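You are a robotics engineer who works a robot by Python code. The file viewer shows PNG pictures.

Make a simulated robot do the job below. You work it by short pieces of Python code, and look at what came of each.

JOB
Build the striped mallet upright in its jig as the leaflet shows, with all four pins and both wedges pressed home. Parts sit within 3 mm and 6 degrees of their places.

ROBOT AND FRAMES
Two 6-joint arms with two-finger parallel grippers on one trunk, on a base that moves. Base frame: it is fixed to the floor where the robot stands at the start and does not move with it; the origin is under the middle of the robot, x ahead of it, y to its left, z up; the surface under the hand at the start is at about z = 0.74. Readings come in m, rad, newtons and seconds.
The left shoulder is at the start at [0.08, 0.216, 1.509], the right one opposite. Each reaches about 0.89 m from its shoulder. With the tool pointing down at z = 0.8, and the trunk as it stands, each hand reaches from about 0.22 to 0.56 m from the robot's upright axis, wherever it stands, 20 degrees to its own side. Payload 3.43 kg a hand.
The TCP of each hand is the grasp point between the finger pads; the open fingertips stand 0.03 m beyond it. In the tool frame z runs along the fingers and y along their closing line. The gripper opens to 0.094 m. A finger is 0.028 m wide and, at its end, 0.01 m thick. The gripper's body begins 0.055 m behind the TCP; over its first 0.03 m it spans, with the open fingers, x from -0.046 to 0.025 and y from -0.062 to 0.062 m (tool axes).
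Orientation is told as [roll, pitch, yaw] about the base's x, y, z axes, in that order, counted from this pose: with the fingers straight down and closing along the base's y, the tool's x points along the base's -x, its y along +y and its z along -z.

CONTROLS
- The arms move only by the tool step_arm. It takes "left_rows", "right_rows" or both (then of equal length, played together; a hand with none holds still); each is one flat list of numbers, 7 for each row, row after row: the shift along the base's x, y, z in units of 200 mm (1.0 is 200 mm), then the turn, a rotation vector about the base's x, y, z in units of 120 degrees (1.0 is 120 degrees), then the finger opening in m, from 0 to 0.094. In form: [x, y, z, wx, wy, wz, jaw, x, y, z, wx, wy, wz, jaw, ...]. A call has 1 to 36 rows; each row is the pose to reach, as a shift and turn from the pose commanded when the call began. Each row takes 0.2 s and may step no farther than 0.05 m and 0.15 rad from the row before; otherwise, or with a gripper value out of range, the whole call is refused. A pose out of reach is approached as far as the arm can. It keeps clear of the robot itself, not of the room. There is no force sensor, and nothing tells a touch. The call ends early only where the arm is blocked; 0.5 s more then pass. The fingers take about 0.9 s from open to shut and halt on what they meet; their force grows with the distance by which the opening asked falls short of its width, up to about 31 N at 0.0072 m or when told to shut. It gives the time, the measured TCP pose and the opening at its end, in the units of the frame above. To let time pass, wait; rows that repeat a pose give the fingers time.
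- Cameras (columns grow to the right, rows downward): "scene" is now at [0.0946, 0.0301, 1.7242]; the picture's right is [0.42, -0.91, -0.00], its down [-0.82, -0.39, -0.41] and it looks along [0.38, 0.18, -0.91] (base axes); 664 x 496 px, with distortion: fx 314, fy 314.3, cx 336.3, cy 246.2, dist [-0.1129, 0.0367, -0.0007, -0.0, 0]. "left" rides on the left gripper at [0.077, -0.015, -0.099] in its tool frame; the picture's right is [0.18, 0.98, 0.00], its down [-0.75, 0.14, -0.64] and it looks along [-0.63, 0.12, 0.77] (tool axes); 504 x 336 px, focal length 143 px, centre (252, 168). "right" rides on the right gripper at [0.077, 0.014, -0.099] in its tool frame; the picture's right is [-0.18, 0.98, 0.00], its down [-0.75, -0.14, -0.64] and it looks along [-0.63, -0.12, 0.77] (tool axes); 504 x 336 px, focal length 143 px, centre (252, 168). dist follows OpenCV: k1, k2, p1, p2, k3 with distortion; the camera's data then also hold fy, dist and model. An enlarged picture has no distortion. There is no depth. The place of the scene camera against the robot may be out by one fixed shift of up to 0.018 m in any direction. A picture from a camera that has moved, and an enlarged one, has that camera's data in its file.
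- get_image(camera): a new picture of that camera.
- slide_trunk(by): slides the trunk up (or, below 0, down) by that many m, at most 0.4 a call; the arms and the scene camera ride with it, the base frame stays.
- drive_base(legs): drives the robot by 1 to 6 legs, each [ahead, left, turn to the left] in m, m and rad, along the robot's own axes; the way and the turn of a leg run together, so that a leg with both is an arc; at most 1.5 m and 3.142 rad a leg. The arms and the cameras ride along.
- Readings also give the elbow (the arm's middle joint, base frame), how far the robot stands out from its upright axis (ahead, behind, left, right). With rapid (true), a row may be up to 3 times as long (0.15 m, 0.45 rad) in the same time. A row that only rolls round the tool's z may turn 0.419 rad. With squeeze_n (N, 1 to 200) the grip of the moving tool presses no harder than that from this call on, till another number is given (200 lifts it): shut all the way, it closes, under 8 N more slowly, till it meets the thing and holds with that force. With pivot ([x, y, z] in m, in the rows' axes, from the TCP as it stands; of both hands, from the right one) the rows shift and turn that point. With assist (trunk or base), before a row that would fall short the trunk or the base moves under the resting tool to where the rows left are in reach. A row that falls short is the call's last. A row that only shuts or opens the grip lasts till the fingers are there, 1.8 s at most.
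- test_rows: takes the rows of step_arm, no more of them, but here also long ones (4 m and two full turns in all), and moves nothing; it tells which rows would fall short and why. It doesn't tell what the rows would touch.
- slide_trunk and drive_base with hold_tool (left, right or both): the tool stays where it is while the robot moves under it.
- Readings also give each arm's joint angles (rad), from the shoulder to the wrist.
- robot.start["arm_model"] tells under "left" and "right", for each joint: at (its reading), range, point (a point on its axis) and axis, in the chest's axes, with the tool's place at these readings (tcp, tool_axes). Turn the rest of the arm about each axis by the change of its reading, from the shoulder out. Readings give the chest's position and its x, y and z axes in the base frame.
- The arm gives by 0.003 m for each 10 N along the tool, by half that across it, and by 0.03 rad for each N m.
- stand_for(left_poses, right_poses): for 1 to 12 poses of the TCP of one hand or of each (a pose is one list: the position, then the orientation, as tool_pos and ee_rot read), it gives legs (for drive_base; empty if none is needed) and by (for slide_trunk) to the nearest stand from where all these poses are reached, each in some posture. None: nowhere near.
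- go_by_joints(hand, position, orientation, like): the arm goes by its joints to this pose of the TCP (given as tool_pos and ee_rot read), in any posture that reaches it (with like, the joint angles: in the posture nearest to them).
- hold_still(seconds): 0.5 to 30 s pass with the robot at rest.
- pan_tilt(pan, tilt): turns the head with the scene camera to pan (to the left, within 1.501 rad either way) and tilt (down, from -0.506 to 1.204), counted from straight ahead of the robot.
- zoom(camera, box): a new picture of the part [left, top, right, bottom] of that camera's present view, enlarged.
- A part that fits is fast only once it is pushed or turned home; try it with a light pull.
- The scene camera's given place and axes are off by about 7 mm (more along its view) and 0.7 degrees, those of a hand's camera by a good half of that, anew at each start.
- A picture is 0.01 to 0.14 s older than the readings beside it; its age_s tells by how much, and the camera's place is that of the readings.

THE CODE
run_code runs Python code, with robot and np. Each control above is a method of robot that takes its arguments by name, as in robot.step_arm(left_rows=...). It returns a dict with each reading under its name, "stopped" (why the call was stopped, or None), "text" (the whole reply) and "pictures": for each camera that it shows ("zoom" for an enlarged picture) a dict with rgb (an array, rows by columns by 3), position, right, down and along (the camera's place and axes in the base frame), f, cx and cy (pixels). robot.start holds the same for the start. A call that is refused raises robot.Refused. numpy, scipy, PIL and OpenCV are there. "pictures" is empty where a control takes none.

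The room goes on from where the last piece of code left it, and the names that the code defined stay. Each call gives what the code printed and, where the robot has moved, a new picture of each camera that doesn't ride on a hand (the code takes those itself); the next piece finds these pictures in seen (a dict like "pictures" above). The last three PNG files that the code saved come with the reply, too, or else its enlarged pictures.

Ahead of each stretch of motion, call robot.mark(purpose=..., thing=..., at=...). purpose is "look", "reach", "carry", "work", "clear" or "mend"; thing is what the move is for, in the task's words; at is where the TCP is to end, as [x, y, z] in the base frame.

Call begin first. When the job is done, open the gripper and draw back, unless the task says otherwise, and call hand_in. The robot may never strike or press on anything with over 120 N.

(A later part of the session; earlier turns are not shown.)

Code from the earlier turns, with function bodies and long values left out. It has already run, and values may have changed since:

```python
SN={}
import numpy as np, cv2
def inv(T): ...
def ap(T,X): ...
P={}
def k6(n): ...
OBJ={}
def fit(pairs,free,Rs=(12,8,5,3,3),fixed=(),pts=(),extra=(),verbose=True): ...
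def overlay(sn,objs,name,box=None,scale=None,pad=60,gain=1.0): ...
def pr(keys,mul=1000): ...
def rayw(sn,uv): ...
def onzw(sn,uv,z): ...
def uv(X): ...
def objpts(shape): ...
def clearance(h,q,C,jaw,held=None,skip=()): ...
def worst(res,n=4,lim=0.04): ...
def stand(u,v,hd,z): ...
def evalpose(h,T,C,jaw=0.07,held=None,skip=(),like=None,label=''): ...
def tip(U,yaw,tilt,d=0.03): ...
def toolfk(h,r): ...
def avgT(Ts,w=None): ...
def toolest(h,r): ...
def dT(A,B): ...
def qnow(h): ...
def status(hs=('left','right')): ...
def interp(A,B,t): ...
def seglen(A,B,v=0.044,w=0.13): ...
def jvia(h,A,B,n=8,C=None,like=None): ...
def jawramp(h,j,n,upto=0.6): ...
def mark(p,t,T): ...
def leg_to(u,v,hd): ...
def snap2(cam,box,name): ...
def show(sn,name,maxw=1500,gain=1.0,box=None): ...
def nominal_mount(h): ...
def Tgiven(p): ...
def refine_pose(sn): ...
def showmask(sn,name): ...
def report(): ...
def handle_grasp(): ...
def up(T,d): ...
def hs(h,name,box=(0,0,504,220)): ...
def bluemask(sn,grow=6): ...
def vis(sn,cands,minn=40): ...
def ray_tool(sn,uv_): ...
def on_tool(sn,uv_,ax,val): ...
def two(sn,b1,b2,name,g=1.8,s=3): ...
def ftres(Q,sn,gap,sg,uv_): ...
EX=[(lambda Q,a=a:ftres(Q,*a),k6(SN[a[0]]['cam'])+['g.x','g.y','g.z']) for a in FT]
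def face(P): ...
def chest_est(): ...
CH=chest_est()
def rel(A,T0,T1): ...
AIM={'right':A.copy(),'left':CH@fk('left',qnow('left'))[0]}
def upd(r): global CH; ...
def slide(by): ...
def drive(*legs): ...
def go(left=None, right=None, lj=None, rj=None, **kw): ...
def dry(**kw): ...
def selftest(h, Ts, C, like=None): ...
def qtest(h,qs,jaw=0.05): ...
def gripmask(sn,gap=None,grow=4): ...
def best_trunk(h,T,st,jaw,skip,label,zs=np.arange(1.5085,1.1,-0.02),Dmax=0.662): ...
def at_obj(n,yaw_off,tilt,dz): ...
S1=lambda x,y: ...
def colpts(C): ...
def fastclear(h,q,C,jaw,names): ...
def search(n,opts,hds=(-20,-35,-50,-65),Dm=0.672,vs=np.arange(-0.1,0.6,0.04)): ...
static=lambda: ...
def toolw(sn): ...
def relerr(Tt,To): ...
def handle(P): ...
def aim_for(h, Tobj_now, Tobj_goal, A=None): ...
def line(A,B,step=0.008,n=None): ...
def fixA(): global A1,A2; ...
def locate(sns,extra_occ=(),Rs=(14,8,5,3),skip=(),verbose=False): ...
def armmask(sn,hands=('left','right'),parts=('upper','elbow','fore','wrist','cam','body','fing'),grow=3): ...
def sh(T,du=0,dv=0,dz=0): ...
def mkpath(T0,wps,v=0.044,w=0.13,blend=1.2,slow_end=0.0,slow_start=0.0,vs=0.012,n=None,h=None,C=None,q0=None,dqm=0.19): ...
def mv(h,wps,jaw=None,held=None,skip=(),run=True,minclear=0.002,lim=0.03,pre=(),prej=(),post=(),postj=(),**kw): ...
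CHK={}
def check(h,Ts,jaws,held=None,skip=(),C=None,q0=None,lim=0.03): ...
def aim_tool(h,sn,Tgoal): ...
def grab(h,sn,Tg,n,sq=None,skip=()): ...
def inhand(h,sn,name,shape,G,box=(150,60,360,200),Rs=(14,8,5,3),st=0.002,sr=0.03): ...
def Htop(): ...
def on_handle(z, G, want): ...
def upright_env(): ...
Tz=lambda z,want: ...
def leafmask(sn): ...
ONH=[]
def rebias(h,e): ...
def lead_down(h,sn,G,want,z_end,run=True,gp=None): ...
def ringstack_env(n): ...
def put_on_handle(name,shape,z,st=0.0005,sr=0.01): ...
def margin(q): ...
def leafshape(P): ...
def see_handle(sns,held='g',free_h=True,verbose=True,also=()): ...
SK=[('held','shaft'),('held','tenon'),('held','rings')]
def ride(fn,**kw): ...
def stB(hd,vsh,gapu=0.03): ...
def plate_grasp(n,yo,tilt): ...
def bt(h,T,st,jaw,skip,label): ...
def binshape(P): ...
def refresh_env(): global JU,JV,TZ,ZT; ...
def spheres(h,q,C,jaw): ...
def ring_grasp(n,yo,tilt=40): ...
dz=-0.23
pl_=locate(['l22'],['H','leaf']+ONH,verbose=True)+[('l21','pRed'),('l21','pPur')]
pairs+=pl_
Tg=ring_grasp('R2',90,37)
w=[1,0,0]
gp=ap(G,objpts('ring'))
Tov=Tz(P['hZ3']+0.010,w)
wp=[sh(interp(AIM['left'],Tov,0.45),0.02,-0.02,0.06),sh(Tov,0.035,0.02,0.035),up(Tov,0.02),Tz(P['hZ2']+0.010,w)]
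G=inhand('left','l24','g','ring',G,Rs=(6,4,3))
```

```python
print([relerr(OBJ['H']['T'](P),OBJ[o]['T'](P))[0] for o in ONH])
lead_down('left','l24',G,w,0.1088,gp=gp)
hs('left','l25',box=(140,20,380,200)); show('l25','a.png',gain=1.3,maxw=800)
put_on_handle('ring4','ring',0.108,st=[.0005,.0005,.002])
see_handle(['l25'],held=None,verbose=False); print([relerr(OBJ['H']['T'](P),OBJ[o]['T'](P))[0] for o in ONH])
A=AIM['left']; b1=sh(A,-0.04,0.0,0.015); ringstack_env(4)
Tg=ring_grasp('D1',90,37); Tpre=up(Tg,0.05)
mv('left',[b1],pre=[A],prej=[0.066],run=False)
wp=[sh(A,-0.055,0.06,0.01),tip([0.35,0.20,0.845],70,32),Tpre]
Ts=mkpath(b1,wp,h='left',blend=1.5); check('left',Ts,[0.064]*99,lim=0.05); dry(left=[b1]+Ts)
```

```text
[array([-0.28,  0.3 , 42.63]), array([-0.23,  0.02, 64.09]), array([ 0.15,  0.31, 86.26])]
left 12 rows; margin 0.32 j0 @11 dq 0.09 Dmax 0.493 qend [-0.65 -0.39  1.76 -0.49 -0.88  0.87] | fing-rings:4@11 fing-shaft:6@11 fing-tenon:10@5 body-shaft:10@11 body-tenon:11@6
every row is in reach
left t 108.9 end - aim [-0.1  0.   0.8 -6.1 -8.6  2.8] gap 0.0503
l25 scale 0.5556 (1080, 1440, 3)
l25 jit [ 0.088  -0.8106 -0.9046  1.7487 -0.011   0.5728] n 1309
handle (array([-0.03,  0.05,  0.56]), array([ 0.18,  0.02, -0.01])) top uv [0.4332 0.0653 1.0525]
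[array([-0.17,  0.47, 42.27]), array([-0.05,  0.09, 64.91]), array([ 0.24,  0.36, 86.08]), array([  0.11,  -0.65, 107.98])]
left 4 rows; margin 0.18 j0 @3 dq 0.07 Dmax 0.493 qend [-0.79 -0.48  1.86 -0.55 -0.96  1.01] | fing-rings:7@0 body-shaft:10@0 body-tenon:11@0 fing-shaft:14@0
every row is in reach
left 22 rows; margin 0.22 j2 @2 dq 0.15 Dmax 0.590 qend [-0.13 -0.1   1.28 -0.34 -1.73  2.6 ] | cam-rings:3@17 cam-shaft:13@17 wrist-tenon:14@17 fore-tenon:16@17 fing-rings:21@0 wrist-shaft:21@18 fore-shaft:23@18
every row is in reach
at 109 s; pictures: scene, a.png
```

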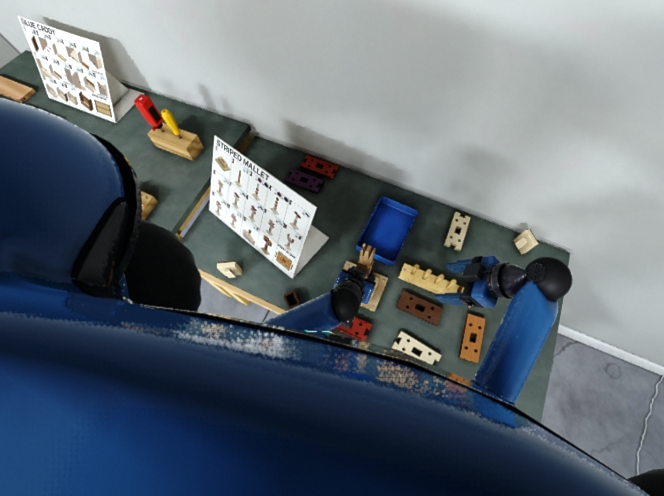

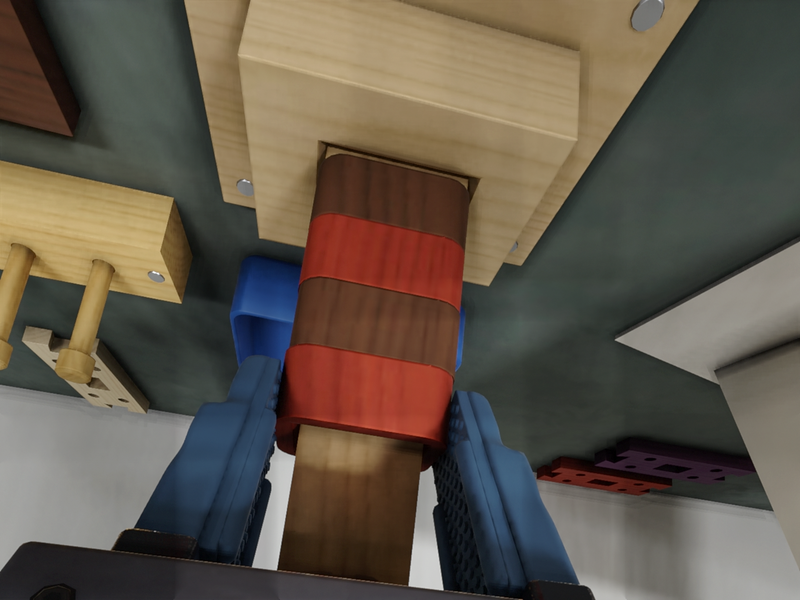

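```python
wp=[sh(A,-0.06,0.07,0.005),tip([0.305,0.235,0.84],70,28),Tpre]
Ts=mkpath(b1,wp,h='left',blend=1.5); assert check('left',Ts,[0.064]*99,lim=0.05) and CHK['min']>0.015
mark('clear','second red ring',b1)
mv('left',[b1],pre=[A],prej=[0.066])
mark('reach','third dark ring',Tg)
mv('left',wp,blend=1.5)
hs('left','l26',box=(0,0,504,200)); show('l26','a.png')
pl_=locate(['l26'],['H','leaf']+ONH,verbose=True,skip=['pRed','pPur'])
fit(pl_,lambda k:k.split('.')[0] in('l26','D1','F2'),Rs=(4,3),fixed=[a for a in pairs if a[1] in('D1','F2')]); pairs+=pl_
Tg=ring_grasp('D1',90,37); print(dT(toolw('l26'),AIM['left']),dT(Tg,AIM['left']))
```

```text
left 22 rows; margin 0.19 j2 @2 dq 0.15 Dmax 0.590 qend [-0.13 -0.1   1.28 -0.34 -1.73  2.6 ] | fing-rings:21@0 cam-rings:22@17 fing-shaft:24@0 wrist-tenon:28@19 fore-tenon:30@19 wrist-shaft:30@19 cam-shaft:32@18
left 4 rows; margin 0.18 j0 @3 dq 0.07 Dmax 0.493 qend [-0.79 -0.48  1.86 -0.55 -0.96  1.01] | fing-rings:7@0 body-shaft:10@0 body-tenon:11@0 fing-shaft:14@0
every row is in reach
left t 110.6 end - aim [ 0.5 -1.5  0.3  1.3 -3.3  3.4] gap 0.0662
left 22 rows; margin 0.19 j2 @2 dq 0.15 Dmax 0.590 qend [-0.13 -0.1   1.28 -0.34 -1.73  2.6 ] | fing-rings:21@0 cam-rings:22@17 fing-shaft:24@0 wrist-tenon:28@19 fore-tenon:30@19
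every row is in reach
left t 115.5 end - aim [ 0.3  0.2  0.7  6.3  3.  -1.5] gap 0.0662
l26 scale 0.4960 (1200, 3024, 3)
l26/pCr:314,0.57 l26/D1:304,0.83 l26/F2:297,1.22
l26 jit [ 0.7706 -0.1802 -0.4638  0.4947 -2.913   1.1019] n 915
l26/pCr:314,0.54 l26/D1:305,0.75 l26/F2:296,1.19
[ 0.6 -0.3  1.1  5.6  3.  -4.6] [  0.    0.1 -50.   -0.   -0.   -0.2]
at 116 s; pictures: scene, a.png
```

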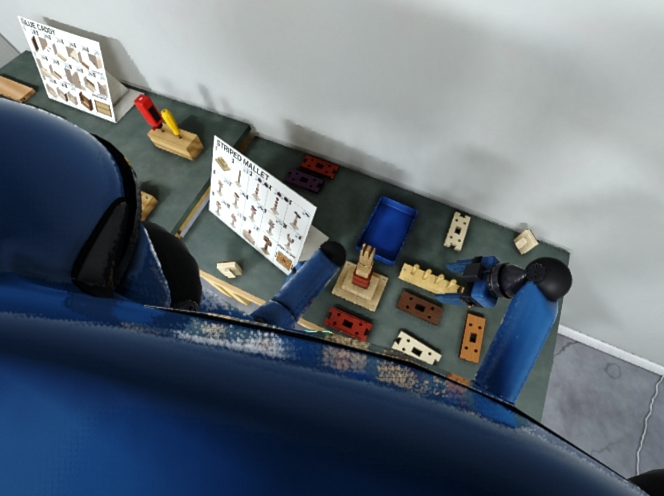

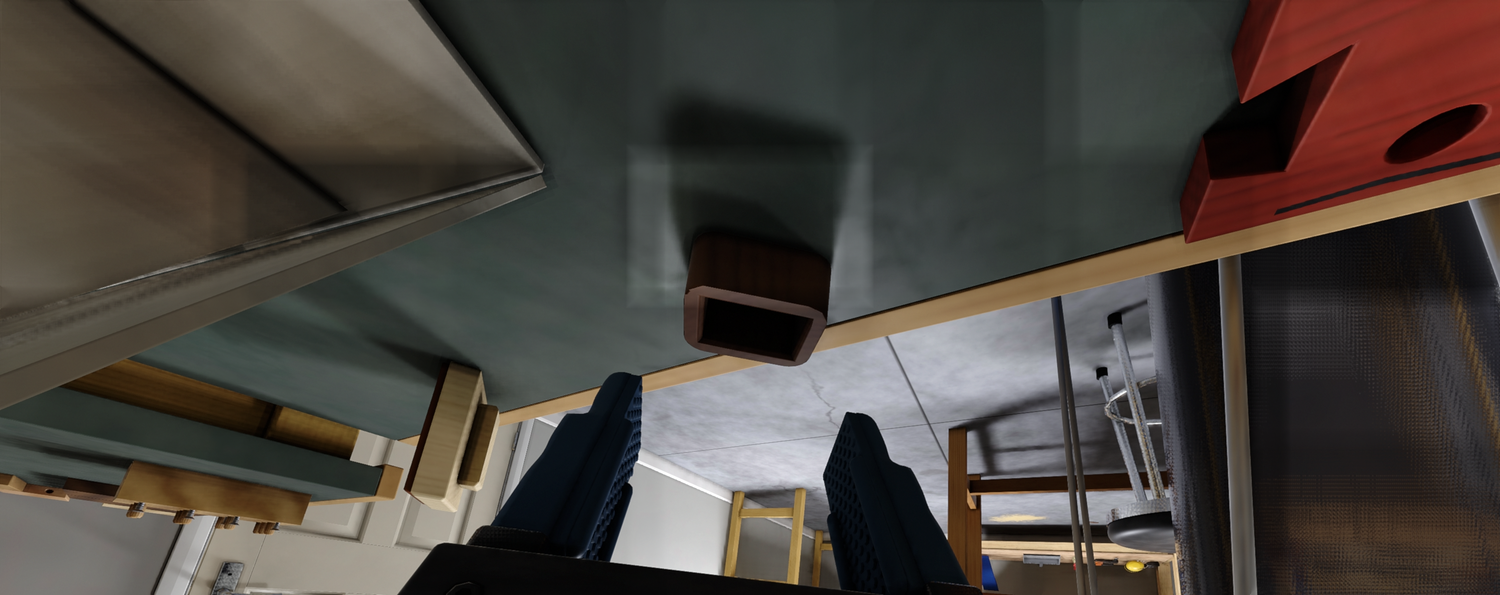

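```python
S_=lambda x,y:(x/0.496,y/0.496)
for n,pt in[('trestle',(958,428)),('stool',(1115,318)),('stool2',(1102,372)),('rods low',(1057,298)),('ladder',(738,492)),('ladder2',(800,490))]:
    c,d=rayw('l26',S_(*pt)); print(n,uv(onzw('l26',S_(*pt),0.0)),'dir',uv(d),'cam',uv(c))
for pt in[(1082,590),(1150,280),(1178,590),(1230,260),(1255,590)]: print(uv(rayw('l26',S_(*pt))[1]))
hs('left','l26b',box=(300,60,504,336)); show('l26b','a.png',gain=1.5)
```

```text
trestle [-1.567   0.4098  0.    ] dir [-0.9109  0.1151 -0.3962] cam [0.4098 0.16   0.8597]
stool [-0.938  -0.0575  0.    ] dir [-0.8354 -0.1348 -0.5329] cam [0.4098 0.16   0.8597]
stool2 [-1.2377 -0.0613  0.    ] dir [-0.8803 -0.1183 -0.4594] cam [0.4098 0.16   0.8597]
rods low [-0.7912  0.0773 -0.    ] dir [-0.8119 -0.0559 -0.5811] cam [0.4098 0.16   0.8597]
ladder [-2.3942  2.1744  0.    ] dir [-0.7881  0.5662 -0.2416] cam [0.4098 0.16   0.8597]
ladder2 [-2.4178  1.6133  0.    ] dir [-0.8586  0.4413 -0.261 ] cam [0.4098 0.16   0.8597]
[-0.9929 -0.0806 -0.0869]
[-0.8036 -0.1761 -0.5686]
[-0.9742 -0.2041 -0.0959]
[-0.7871 -0.2592 -0.5597]
[-0.9536 -0.2837 -0.101 ]
l26b scale 0.7850 (1656, 1224, 3)
at 116 s; pictures: a.png
```

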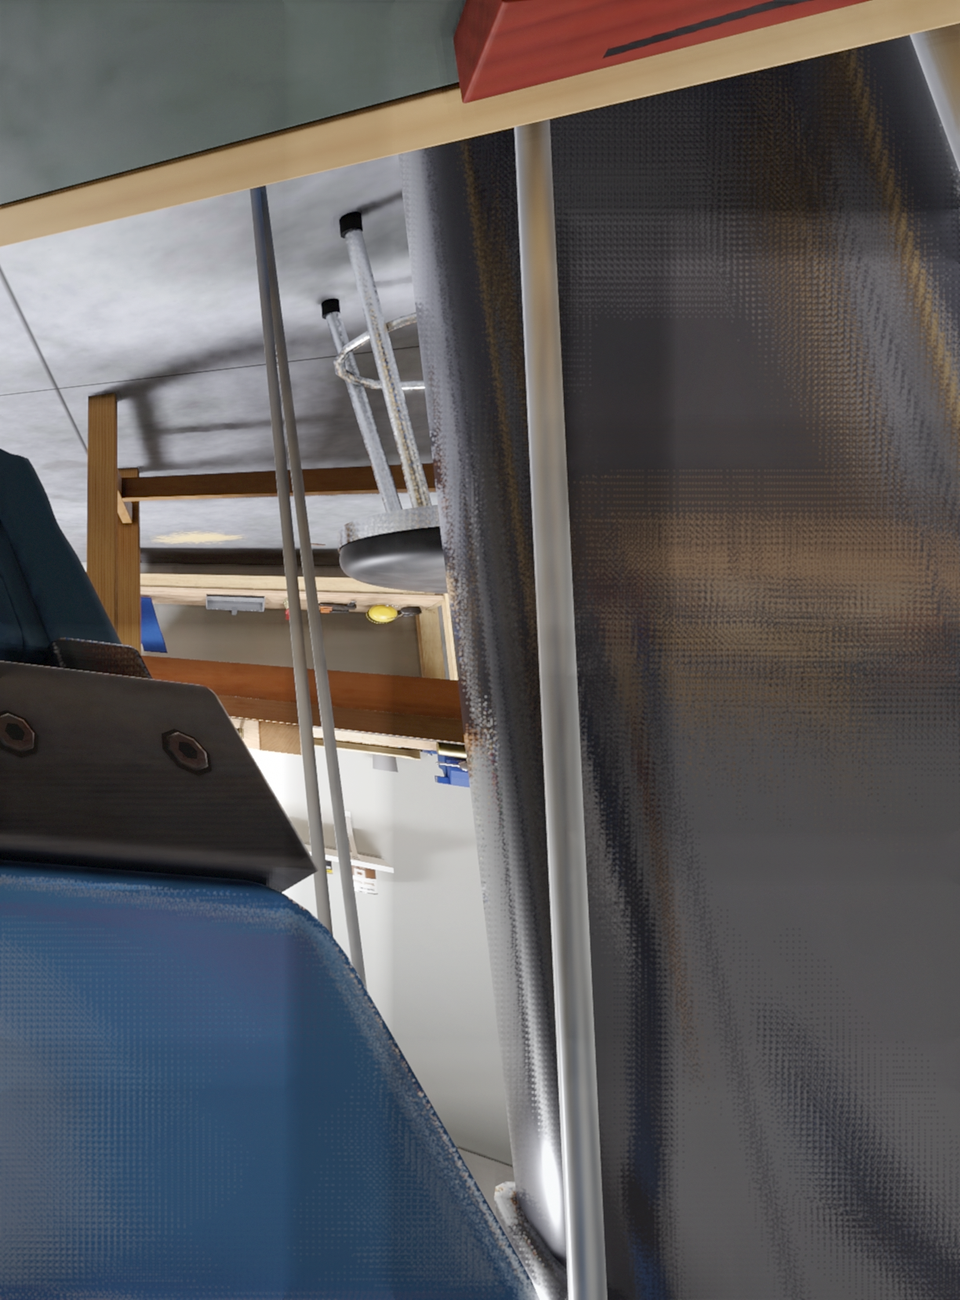

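```python
show('r2','a.png',box=(2350,1100,2900,1320),gain=1.6); show('l2','b.png',box=(850,0,1400,200),gain=2.2); show('r9','c.png',box=(1400,700,1920,1200),gain=1.3,maxw=900)
def ray_base(sn,pt):
    c,d=rayw(sn,pt); C=SN[sn]['chest'].copy(); C[2,3]=0; return ap(inv(C),c),d@C[:3,:3]
k=0.785; planes=[]
for a,b in[((256,190),(323,925)),((262,190),(358,975))]:
    c,d1=ray_base('l26b' if 0 else 'l26b',(a[0]/k,a[1]/k)); _,d2=ray_base('l26b',(b[0]/k,b[1]/k)); n=np.cross(d1,d2); n/=np.linalg.norm(n); planes.append((c,n)); print(c,n)
c,d=ray_base('r2',S_(1255,632)); print(c,d); M=np.array([1,-1,1])
for pc,n in planes:
    t=((pc*M-c)@(n*M))/(d@(n*M)); print(c+t*d)
```

```text
r2 scale 2.7273 (220, 550, 3)
l2 scale 2.7273 (200, 550, 3)
r9 scale 1.7308 (500, 520, 3)
[0.3629 0.1898 0.8599] [-0.0831  0.9962  0.0246]
[0.3629 0.1898 0.8599] [-0.1031  0.9937  0.0437]
[ 0.6417 -0.3876  1.2727] [-0.6423  0.2037 -0.7389]
[-0.0632 -0.1641  0.4619]
[-0.0671 -0.1629  0.4575]
at 116 s; pictures: a.png, b.png, c.png
```

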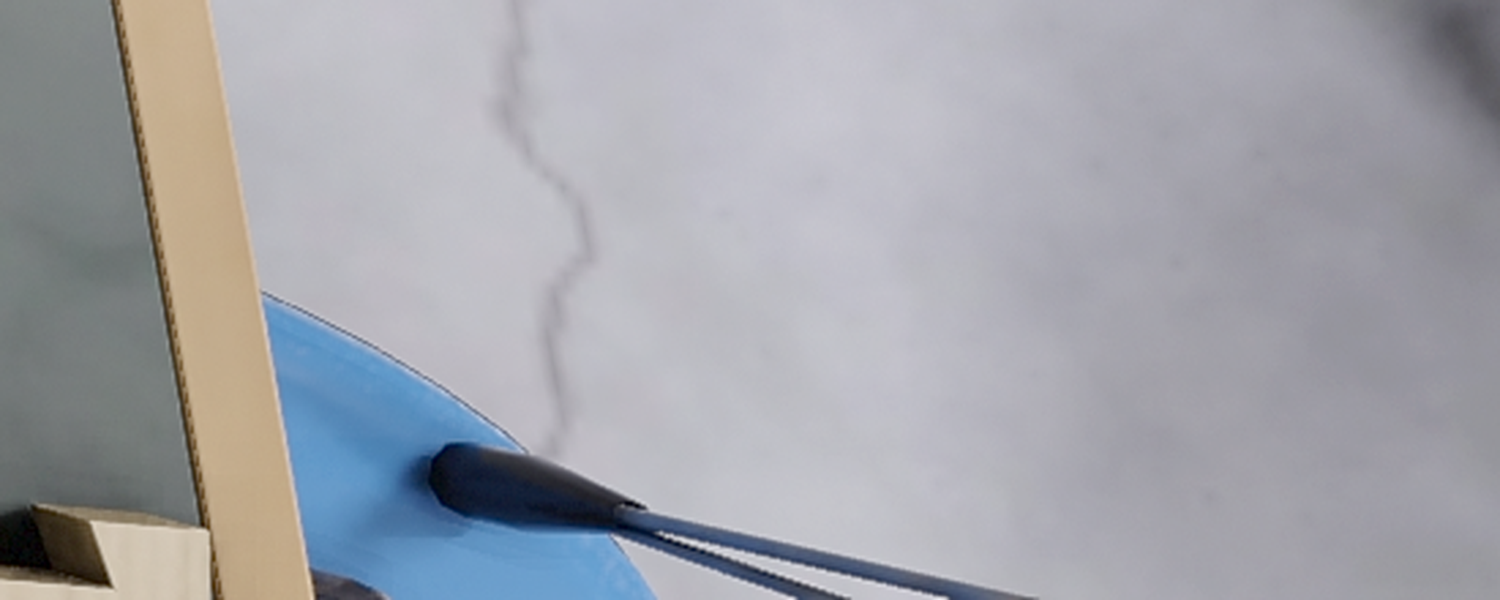

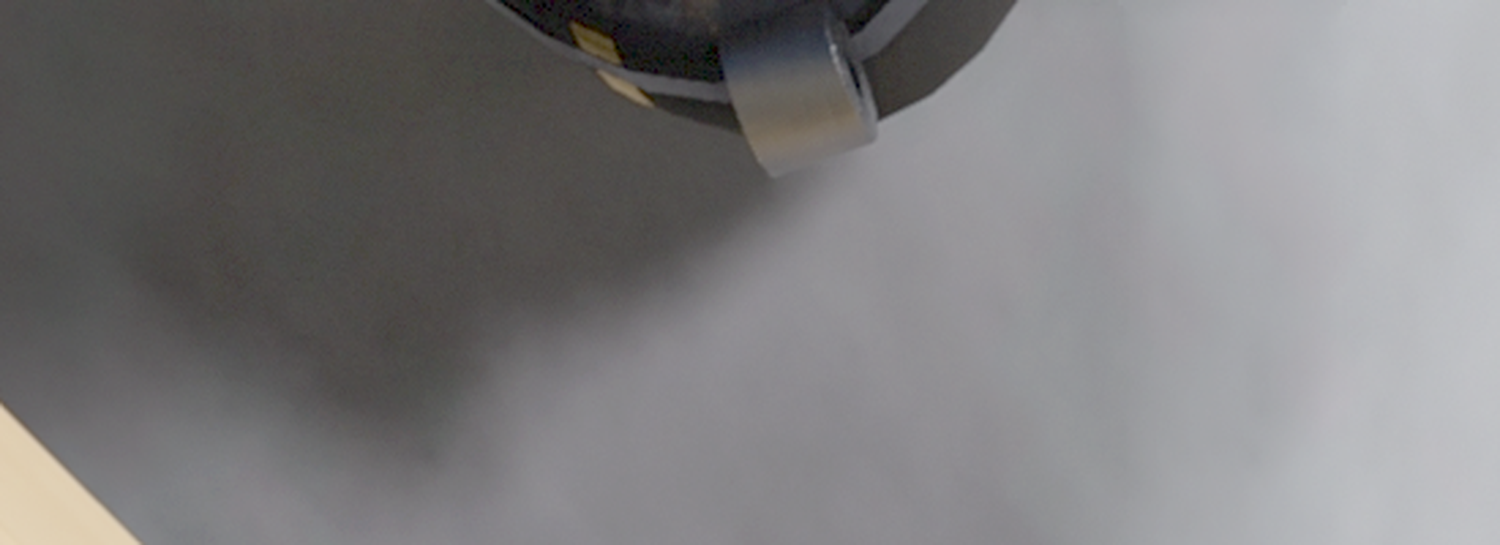

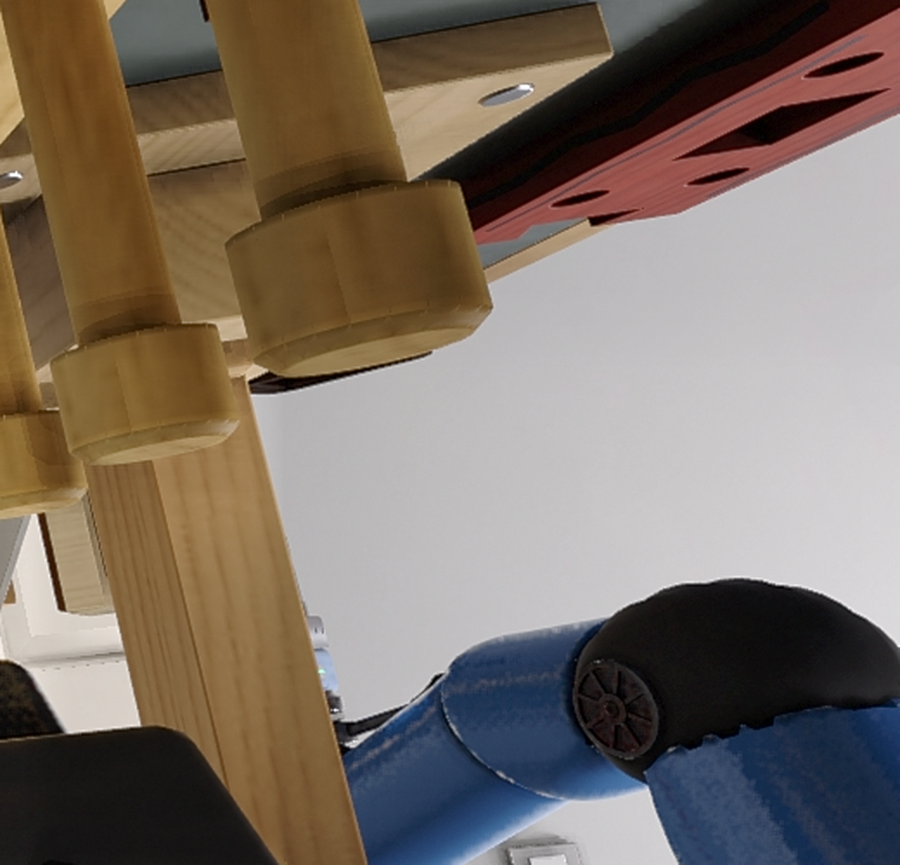

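```python
C=SN['l2']['chest'].copy(); C[2,3]=0
for z in(0.0,0.08,0.16): print(ap(inv(C),onzw('l2',S_(565,28),z)))
G=grab('left','l26',Tg,'D1')
w=[1,0,0]; mark('carry','third dark ring',Tz(0.130,w))
G=inhand('left','l27','g','ring',G); gp=ap(G,objpts('ring')); overlay('l27',['g'],'a.png',gain=1.6,scale=1.5)
Tov=Tz(P['hZ3']+0.010,w)
wp=[sh(AIM['left'],0,0,0.05),tip([0.335,0.215,0.93],70,30),tip([0.39,0.13,1.06],20,37),sh(Tov,-0.012,0.018,0.035),up(Tov,0.02),Tz(P['hZ2']+0.010,w)]
mv('left',wp,held=gp,skip=SK,slow_end=0.10,vs=0.02,blend=0.9,run=False,lim=0.05);
```

```text
[0.2019 0.2471 0.    ]
[0.1918 0.2705 0.08  ]
[0.1816 0.294  0.16  ]
left 5 rows; margin 0.30 j5 @0 dq 0.11 Dmax 0.634 qend [-0.13 -0.    0.99 -0.34 -1.55  2.66] | fing-table:3@4 fing-leaf:17@4 cam-jigblock:28@4 wrist-shaft:29@1
every row is in reach
left t 118.6 end - aim [ 1.4 -0.7  1.3  3.1 -0.4  4.2] gap 0.0499
l27/g:218,0.25
in hand (array([ 0.11, -0.68,  0.03]), array([ 0.09, -0.02, -0.06]))
l27 box [384, 313, 816, 670] scale 1.500
left 27 rows; margin 0.06 j3 @20 dq 0.17 Dmax 0.626 qend [-0.64 -0.42  2.16 -0.39 -1.22  0.68] | held-table:9@0 fing-tenon:10@23 fing-table:12@0 fing-shaft:14@26 cam-rings:18@4 cam-shaft:21@4 wrist-tenon:21@3
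every row is in reach
at 119 s; pictures: scene, a.png
```

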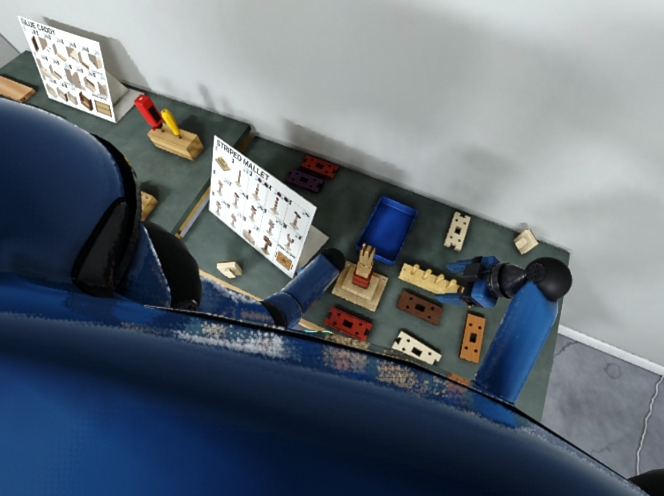

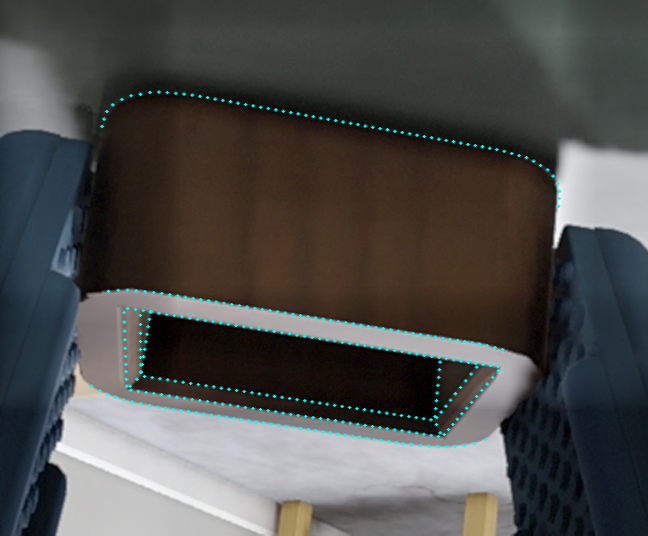

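```python
wp=[sh(AIM['left'],-0.004,0.004,0.05),tip([0.32,0.235,0.93],70,28),tip([0.395,0.13,1.06],20,37),sh(Tov,-0.005,0.018,0.035),up(Tov,0.02),Tz(P['hZ2']+0.010,w)]
mv('left',wp,held=gp,skip=SK,slow_end=0.10,vs=0.02,blend=0.9,lim=0.04)
hs('left','l28',box=(60,0,440,200)); snap2('scene',[310,200,440,330],'s28')
see_handle(['l28','s28']); G=inhand('left','l28','g','ring',G,Rs=(6,4,3))
print(relerr(on_handle(P['hZ2'],G,w),toolw('l28')@G), dT(toolw('l28'),AIM['left']))
overlay('l28',['g','H']+ONH,'a.png',gain=1.5);
```

```text
left 27 rows; margin 0.07 j3 @20 dq 0.18 Dmax 0.626 qend [-0.64 -0.42  2.16 -0.39 -1.22  0.68] | held-table:9@0 fing-tenon:10@23 fing-table:12@0 fing-shaft:14@26 fing-leaf:28@0 cam-rings:28@4 body-tenon:30@26
every row is in reach
left t 124.4 end - aim [ 0.6 -1.3  1.1 -0.6 -2.8 -1.6] gap 0.0499
l28 jit [-0.4427 -0.2658 -0.2222  0.6155 -0.3299  0.7043] n 1914
s28 jit [ 0.9769 -2.0079  1.152   0.3854 -0.0212 -0.1049] n 761
l28/H:268,0.29 l28/ring1:53,0.20 l28/ring2:92,0.14 l28/ring3:95,0.36 l28/ring4:202,0.70 s28/H:29,0.34
handle (array([-0.01,  0.13,  0.6 ]), array([0.14, 0.03, 0.09])) top uv [0.433  0.0654 1.0525]
l28/g:145,0.17
in hand (array([ 0.05,  0.07, -0.2 ]), array([-0.21, -0.1 , -0.2 ]))
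(array([ 1.69,  0.35, 10.71]), array([-0.16, -0.15, -0.44])) [ 0.5 -1.4  0.9 -0.5 -1.7 -2.3]
l28 box [924, 0, 1424, 1200] scale 0.917
at 124 s; pictures: scene, a.png
```

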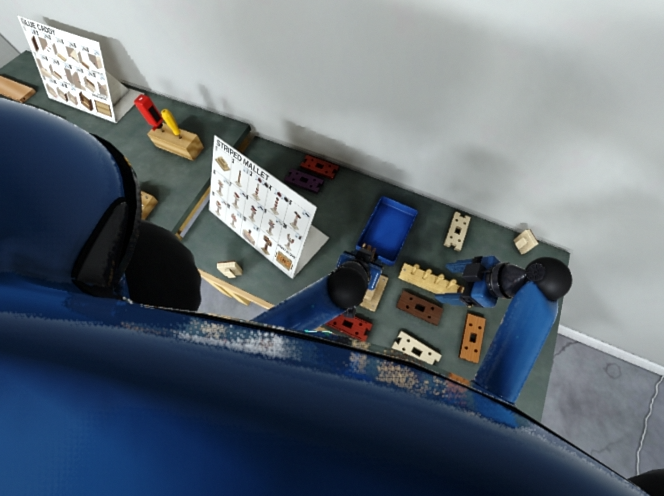

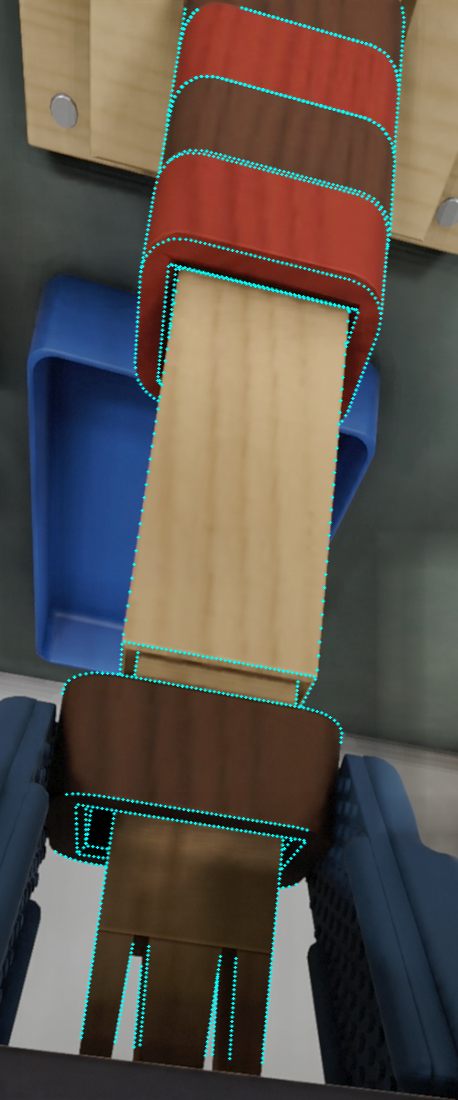

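```python
lead_down('left','l28',G,w,0.1307,gp=gp)
hs('left','l29',box=(140,0,380,200)); show('l29','a.png',gain=1.3,maxw=700)
put_on_handle('ring5','ring',0.130,st=[.0005,.0005,.002])
see_handle(['l29'],held=None,verbose=False); print([relerr(OBJ['H']['T'](P),OBJ[o]['T'](P))[0] for o in ONH])
A=AIM['left']; b1=sh(A,-0.04,0.0,0.015); ringstack_env(5)
mark('clear','third dark ring',b1)
mv('left',[b1],pre=[A],prej=[0.066])
SB=stB(-50,0.33); CB=stand(*SB,CH[2,3]); print(SB)
TgR=plate_grasp('pRed',0,20); WB=sh(up(TgR,0.345),-0.03); evalpose('left',WB,CB,0.066)
WL=CH@inv(CB)@WB; print(uv(WL[:3,3]),uv(WL[:3,2]))
wl=[sh(A,-0.05,0.08,0.04),tip([0.40,0.30,1.02],40,33),interp(tip([0.40,0.30,1.08],40,33),WL,0.45),WL]
L_=mkpath(AIM['left'],wl,h='left',blend=2); check('left',L_,[0.066]*99,lim=0.06)
Tg=plate_grasp('pDark',0,25); R_=mkpath(AIM['right'],[up(Tg,0.05)],h='right'); check('right',R_,[0.07]*99); dry(left=L_,right=R_+[R_[-1]]*(len(L_)-len(R_)))
```

```text
left 11 rows; margin 0.33 j0 @10 dq 0.08 Dmax 0.473 qend [-0.64 -0.4   1.84 -0.46 -0.96  0.83] | fing-rings:4@10 fing-shaft:5@6 fing-tenon:8@1 body-tenon:10@6 body-shaft:23@10
every row is in reach
left t 127.0 end - aim [ 1.6 -0.9  1.  -3.1 -2.6 -1.4] gap 0.0499
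l29 scale 0.4861 (1200, 1440, 3)
l29 jit [ 0.1037 -0.6937 -0.7227  2.6291  0.0154  0.3283] n 1401
handle (array([-0.07, -0.  ,  0.65]), array([ 0.16, -0.  , -0.  ])) top uv [0.4332 0.0652 1.0526]
[array([-0.23,  0.4 , 42.27]), array([-0.06, -0.08, 64.75]), array([ 0.28,  0.13, 86.19]), array([ -0.05,   0.46, 108.6 ]), array([ -0.12,   1.53, 130.43])]
left 4 rows; margin 0.19 j0 @3 dq 0.07 Dmax 0.473 qend [-0.78 -0.49  1.94 -0.52 -1.03  0.97] | fing-rings:6@0 body-tenon:10@0 fing-shaft:13@1 body-shaft:23@0 fing-tenon:28@0
every row is in reach
left t 128.7 end - aim [ 0.8 -0.1  1.5 -2.4 -1.4 -1.1] gap 0.066
(np.float64(0.066), np.float64(0.252), -50)
 q [ 0.85  0.46  1.59 -0.39 -2.02  1.42] D 0.531 margin -0.02(j5) fing-wall:35 body-wall:39
[0.3976 0.6032 1.1207] [-0.2628  0.2194 -0.9396]
left 23 rows; margin -0.02 j5 @22 dq 0.19 Dmax 0.531 qend [ 0.85  0.46  1.59 -0.39 -2.02  1.42] | fing-shaft:20@0 fing-rings:22@0 fing-tenon:36@2 body-tenon:51@0
right 8 rows; margin 0.12 j5 @0 dq 0.15 Dmax 0.586 qend [-0.04 -0.05  1.3   0.46 -1.26 -1.64] | fing-pin1:29@7 fing-pin2:29@7
left hand would fall short: row 22, 23 (row 22: joint 5 at its end (1 is at the shoulder); short by 0.015 m and 0.087 rad; no clear posture reaches the last pose from here; it does with the base -0.1 m ahead and 0.0 to the left; it does with the tool turned by [0.227, -0.087, -0.087] rad about the base axes; with assist the robot looks for a place from which the rows are in reach)
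at 129 s; pictures: scene, a.png
```

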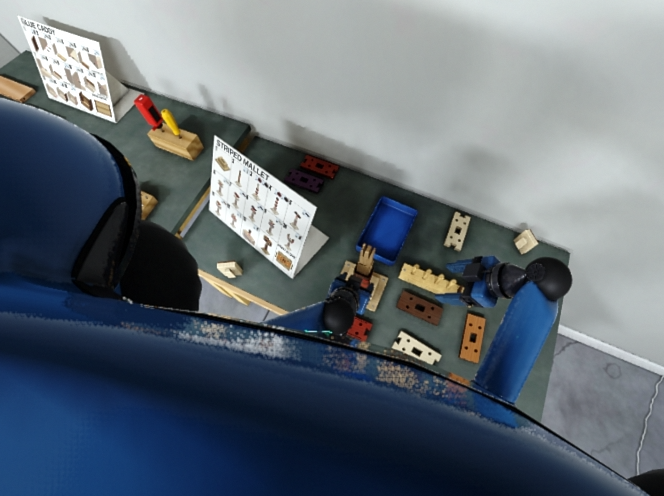

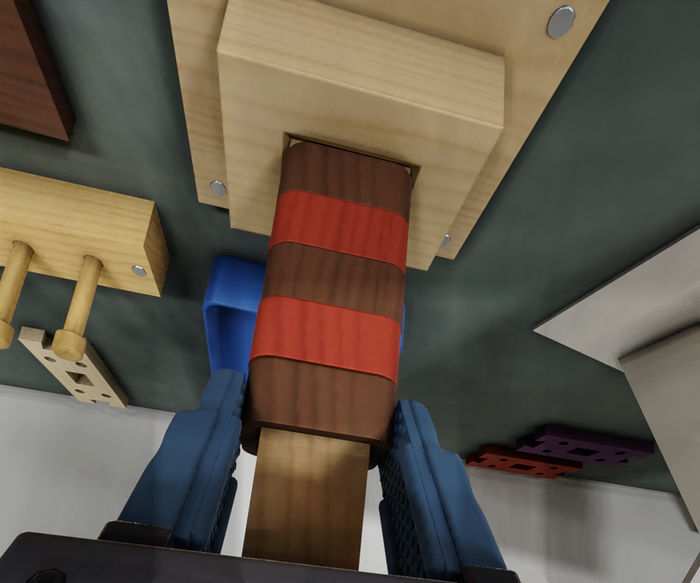

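```python
import inspect
names=[k for k,v in globals().items() if callable(v) and getattr(v,'__module__',None) in (None,'__main__','builtins',__name__) and hasattr(v,'__code__')]
print(len(names))
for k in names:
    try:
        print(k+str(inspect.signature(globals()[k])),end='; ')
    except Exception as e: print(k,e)
print()
status()
```

```text
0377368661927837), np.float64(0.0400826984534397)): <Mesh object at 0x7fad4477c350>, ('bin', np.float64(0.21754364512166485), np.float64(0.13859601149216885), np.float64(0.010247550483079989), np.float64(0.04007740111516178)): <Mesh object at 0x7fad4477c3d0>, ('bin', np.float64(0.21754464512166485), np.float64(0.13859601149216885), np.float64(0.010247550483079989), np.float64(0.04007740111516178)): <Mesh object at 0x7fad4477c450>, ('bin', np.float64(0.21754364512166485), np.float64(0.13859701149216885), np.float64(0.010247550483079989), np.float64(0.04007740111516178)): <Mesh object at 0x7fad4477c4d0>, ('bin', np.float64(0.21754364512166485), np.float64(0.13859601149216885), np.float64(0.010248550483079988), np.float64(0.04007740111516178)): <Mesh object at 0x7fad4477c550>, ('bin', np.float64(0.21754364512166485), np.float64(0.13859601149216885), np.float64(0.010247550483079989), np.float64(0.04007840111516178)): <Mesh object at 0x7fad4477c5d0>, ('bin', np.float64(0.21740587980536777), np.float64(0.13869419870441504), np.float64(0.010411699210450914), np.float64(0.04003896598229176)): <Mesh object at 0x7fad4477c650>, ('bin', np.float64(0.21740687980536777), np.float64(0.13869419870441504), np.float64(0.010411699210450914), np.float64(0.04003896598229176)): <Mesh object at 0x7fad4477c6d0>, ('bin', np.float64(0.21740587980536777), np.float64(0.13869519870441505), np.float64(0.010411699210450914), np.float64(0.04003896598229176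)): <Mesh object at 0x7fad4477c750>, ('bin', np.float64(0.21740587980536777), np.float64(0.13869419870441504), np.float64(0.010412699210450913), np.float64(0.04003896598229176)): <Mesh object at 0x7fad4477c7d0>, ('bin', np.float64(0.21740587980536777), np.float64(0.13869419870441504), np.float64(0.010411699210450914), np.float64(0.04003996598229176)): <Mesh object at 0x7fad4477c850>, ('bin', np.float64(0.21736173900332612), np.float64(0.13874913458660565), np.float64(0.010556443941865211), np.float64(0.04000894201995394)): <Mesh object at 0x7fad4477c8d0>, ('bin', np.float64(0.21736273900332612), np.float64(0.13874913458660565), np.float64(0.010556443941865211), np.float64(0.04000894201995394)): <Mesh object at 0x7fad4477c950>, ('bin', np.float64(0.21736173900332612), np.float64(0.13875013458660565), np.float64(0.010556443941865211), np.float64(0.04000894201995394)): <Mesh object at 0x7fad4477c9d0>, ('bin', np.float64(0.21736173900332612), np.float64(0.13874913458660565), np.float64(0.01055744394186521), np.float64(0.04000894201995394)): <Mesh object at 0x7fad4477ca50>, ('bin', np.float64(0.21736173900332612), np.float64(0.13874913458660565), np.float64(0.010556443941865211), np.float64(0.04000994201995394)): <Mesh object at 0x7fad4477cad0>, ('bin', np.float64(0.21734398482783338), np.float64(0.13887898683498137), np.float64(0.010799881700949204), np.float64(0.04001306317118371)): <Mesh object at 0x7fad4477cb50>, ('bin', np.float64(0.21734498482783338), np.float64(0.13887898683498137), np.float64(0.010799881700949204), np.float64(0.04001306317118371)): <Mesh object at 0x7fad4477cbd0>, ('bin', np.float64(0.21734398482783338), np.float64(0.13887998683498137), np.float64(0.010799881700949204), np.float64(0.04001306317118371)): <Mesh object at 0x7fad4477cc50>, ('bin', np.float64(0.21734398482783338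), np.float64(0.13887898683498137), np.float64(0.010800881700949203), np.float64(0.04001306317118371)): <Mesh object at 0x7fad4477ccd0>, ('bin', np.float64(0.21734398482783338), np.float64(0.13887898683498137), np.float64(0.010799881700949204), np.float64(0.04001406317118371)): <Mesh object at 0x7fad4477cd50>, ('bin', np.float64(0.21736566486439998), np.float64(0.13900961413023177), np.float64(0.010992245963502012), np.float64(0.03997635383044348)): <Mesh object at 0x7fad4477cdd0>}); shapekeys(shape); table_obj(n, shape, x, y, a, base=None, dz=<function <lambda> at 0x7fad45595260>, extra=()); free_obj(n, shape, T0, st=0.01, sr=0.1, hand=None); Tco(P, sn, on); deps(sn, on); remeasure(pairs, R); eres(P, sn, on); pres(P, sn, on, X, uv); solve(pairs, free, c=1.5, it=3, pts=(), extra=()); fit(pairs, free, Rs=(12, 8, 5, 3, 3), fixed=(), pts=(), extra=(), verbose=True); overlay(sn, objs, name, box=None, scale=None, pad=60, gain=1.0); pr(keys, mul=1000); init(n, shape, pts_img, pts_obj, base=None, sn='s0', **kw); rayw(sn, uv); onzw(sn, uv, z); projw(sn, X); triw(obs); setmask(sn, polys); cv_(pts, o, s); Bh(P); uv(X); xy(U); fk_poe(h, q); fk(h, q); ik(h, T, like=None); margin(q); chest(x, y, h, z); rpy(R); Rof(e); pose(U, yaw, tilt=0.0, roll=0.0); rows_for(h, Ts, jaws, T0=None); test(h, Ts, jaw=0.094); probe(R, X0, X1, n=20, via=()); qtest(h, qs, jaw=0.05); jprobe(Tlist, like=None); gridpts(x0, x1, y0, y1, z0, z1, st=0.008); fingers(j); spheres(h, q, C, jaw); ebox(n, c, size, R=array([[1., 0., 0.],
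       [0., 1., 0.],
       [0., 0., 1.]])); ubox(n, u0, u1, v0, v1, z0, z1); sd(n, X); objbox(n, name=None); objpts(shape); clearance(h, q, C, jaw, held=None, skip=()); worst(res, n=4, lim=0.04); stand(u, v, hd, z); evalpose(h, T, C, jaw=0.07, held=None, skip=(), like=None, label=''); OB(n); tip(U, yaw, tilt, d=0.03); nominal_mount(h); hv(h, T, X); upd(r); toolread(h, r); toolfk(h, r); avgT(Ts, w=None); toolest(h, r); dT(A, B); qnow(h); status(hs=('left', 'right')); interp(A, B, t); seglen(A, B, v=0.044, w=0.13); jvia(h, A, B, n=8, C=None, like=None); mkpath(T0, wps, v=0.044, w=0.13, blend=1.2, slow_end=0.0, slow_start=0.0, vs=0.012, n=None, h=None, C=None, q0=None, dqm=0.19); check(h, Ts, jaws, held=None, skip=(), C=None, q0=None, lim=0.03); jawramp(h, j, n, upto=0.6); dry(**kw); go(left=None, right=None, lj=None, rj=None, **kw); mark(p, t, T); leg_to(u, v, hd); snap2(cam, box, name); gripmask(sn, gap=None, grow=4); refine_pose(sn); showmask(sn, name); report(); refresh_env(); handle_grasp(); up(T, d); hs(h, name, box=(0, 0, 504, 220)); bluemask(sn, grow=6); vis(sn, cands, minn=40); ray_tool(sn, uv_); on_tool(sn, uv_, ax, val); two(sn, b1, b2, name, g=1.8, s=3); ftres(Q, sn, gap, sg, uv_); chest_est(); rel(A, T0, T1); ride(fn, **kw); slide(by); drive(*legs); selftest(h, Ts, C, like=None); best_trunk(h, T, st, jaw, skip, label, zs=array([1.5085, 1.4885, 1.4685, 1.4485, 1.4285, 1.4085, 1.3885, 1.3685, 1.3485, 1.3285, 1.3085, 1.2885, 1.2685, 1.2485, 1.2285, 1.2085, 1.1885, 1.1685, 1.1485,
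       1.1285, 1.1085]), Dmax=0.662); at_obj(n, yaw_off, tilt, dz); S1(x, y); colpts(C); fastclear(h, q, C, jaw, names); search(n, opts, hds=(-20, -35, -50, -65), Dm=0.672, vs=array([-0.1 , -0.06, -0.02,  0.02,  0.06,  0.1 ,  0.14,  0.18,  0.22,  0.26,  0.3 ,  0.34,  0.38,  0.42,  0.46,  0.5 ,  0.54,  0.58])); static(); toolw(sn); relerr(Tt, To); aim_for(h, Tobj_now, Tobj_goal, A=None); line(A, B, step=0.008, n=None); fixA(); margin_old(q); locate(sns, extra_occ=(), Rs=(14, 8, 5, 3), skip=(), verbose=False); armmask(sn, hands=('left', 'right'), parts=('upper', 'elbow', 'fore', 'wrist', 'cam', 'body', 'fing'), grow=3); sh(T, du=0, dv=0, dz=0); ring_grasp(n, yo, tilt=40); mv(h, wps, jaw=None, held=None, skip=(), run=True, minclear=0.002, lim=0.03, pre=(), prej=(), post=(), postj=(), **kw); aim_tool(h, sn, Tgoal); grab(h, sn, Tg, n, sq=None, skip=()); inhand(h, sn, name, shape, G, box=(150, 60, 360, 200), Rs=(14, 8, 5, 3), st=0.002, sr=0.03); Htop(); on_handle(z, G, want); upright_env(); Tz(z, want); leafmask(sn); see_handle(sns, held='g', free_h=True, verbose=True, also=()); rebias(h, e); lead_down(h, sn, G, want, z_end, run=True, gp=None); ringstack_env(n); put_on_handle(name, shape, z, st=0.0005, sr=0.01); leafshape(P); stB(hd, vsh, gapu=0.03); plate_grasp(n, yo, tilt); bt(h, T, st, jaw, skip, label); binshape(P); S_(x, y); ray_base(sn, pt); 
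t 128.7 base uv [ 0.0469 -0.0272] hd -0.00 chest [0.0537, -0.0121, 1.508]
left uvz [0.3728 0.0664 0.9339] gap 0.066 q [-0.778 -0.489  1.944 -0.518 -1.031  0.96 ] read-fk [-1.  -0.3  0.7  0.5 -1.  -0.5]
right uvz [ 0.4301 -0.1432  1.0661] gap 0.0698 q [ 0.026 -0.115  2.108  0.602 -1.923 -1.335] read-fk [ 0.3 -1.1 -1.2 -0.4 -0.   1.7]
at 129 s; pictures: none, as the robot has not moved
```

```python
import dis, io
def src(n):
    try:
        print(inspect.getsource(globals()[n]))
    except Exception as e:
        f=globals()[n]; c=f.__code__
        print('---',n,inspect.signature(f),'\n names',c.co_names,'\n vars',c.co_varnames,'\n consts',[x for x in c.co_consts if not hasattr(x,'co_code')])
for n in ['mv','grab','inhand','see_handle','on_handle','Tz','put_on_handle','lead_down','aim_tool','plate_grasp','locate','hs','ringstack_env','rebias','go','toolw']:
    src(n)
```

```text
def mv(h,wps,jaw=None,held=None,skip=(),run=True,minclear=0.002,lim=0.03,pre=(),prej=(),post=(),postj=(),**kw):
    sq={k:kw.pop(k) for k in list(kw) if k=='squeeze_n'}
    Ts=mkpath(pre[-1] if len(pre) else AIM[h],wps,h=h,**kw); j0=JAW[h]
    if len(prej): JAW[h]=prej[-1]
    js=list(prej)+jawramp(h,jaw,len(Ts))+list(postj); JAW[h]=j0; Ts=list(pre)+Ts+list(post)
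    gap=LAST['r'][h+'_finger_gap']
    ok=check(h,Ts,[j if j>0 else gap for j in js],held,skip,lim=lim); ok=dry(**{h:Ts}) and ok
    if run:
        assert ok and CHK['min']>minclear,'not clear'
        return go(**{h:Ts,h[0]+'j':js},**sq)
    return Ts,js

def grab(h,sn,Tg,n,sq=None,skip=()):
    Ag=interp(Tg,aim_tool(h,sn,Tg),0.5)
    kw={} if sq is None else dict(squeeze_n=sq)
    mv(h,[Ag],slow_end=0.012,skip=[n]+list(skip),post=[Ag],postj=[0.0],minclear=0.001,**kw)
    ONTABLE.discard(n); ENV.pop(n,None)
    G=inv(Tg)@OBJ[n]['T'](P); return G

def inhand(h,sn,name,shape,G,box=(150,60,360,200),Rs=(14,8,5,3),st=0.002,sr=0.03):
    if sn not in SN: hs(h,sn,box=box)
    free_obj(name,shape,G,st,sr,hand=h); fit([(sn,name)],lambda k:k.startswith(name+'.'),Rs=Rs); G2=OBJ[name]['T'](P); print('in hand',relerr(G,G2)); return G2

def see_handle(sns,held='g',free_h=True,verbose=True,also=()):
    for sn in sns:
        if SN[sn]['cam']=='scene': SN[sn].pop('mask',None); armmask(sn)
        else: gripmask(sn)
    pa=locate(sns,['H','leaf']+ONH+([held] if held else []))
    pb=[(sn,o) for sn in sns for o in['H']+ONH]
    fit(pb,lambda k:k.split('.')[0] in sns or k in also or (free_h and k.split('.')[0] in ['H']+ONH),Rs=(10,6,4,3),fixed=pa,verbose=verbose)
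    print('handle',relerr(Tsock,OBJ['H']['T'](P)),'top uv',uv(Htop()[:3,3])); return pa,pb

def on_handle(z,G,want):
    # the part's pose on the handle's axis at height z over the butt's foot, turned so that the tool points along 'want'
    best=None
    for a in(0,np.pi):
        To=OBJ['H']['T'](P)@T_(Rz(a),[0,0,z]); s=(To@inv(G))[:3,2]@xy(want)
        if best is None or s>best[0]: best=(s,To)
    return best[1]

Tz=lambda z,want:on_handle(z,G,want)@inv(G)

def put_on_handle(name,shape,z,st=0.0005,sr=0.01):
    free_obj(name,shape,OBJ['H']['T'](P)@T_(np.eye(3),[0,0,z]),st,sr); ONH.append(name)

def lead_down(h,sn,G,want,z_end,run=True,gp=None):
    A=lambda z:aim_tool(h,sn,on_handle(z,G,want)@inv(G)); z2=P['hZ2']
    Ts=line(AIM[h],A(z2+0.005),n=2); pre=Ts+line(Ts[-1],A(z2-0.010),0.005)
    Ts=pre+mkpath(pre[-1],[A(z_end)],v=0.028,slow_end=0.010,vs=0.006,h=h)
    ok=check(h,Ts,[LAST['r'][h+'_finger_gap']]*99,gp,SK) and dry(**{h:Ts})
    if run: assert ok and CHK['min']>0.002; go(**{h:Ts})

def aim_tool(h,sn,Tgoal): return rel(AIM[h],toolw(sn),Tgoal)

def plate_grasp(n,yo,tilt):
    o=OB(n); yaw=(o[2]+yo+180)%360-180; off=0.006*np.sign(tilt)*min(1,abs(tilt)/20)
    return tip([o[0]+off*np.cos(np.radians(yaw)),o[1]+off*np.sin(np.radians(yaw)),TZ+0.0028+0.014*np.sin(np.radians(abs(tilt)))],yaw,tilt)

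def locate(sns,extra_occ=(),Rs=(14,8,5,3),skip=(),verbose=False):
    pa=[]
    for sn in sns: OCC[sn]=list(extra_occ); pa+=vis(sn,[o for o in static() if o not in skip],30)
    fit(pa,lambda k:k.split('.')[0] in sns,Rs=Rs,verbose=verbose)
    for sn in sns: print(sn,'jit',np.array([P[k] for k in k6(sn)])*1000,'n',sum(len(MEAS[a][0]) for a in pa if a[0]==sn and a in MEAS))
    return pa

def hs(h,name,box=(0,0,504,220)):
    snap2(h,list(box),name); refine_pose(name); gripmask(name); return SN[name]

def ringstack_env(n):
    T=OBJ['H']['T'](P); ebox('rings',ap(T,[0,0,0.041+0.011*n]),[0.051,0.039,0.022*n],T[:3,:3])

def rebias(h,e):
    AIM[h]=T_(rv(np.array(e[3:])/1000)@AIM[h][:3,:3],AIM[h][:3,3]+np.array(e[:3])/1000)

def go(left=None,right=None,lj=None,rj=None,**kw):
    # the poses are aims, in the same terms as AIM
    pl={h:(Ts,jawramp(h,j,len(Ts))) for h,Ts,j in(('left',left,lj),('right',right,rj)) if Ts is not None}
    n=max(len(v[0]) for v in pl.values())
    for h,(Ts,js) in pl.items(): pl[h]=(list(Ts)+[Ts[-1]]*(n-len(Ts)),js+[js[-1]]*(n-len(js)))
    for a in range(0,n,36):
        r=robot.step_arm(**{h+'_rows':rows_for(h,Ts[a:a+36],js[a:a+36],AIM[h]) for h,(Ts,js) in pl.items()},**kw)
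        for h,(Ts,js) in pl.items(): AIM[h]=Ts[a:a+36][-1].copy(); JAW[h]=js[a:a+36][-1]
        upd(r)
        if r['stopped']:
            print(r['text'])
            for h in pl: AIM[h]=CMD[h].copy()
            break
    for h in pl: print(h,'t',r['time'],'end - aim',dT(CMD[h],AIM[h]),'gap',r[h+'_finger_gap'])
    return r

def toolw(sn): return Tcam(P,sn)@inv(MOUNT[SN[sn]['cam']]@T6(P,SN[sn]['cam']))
at 129 s; pictures: none, as the robot has not moved
```

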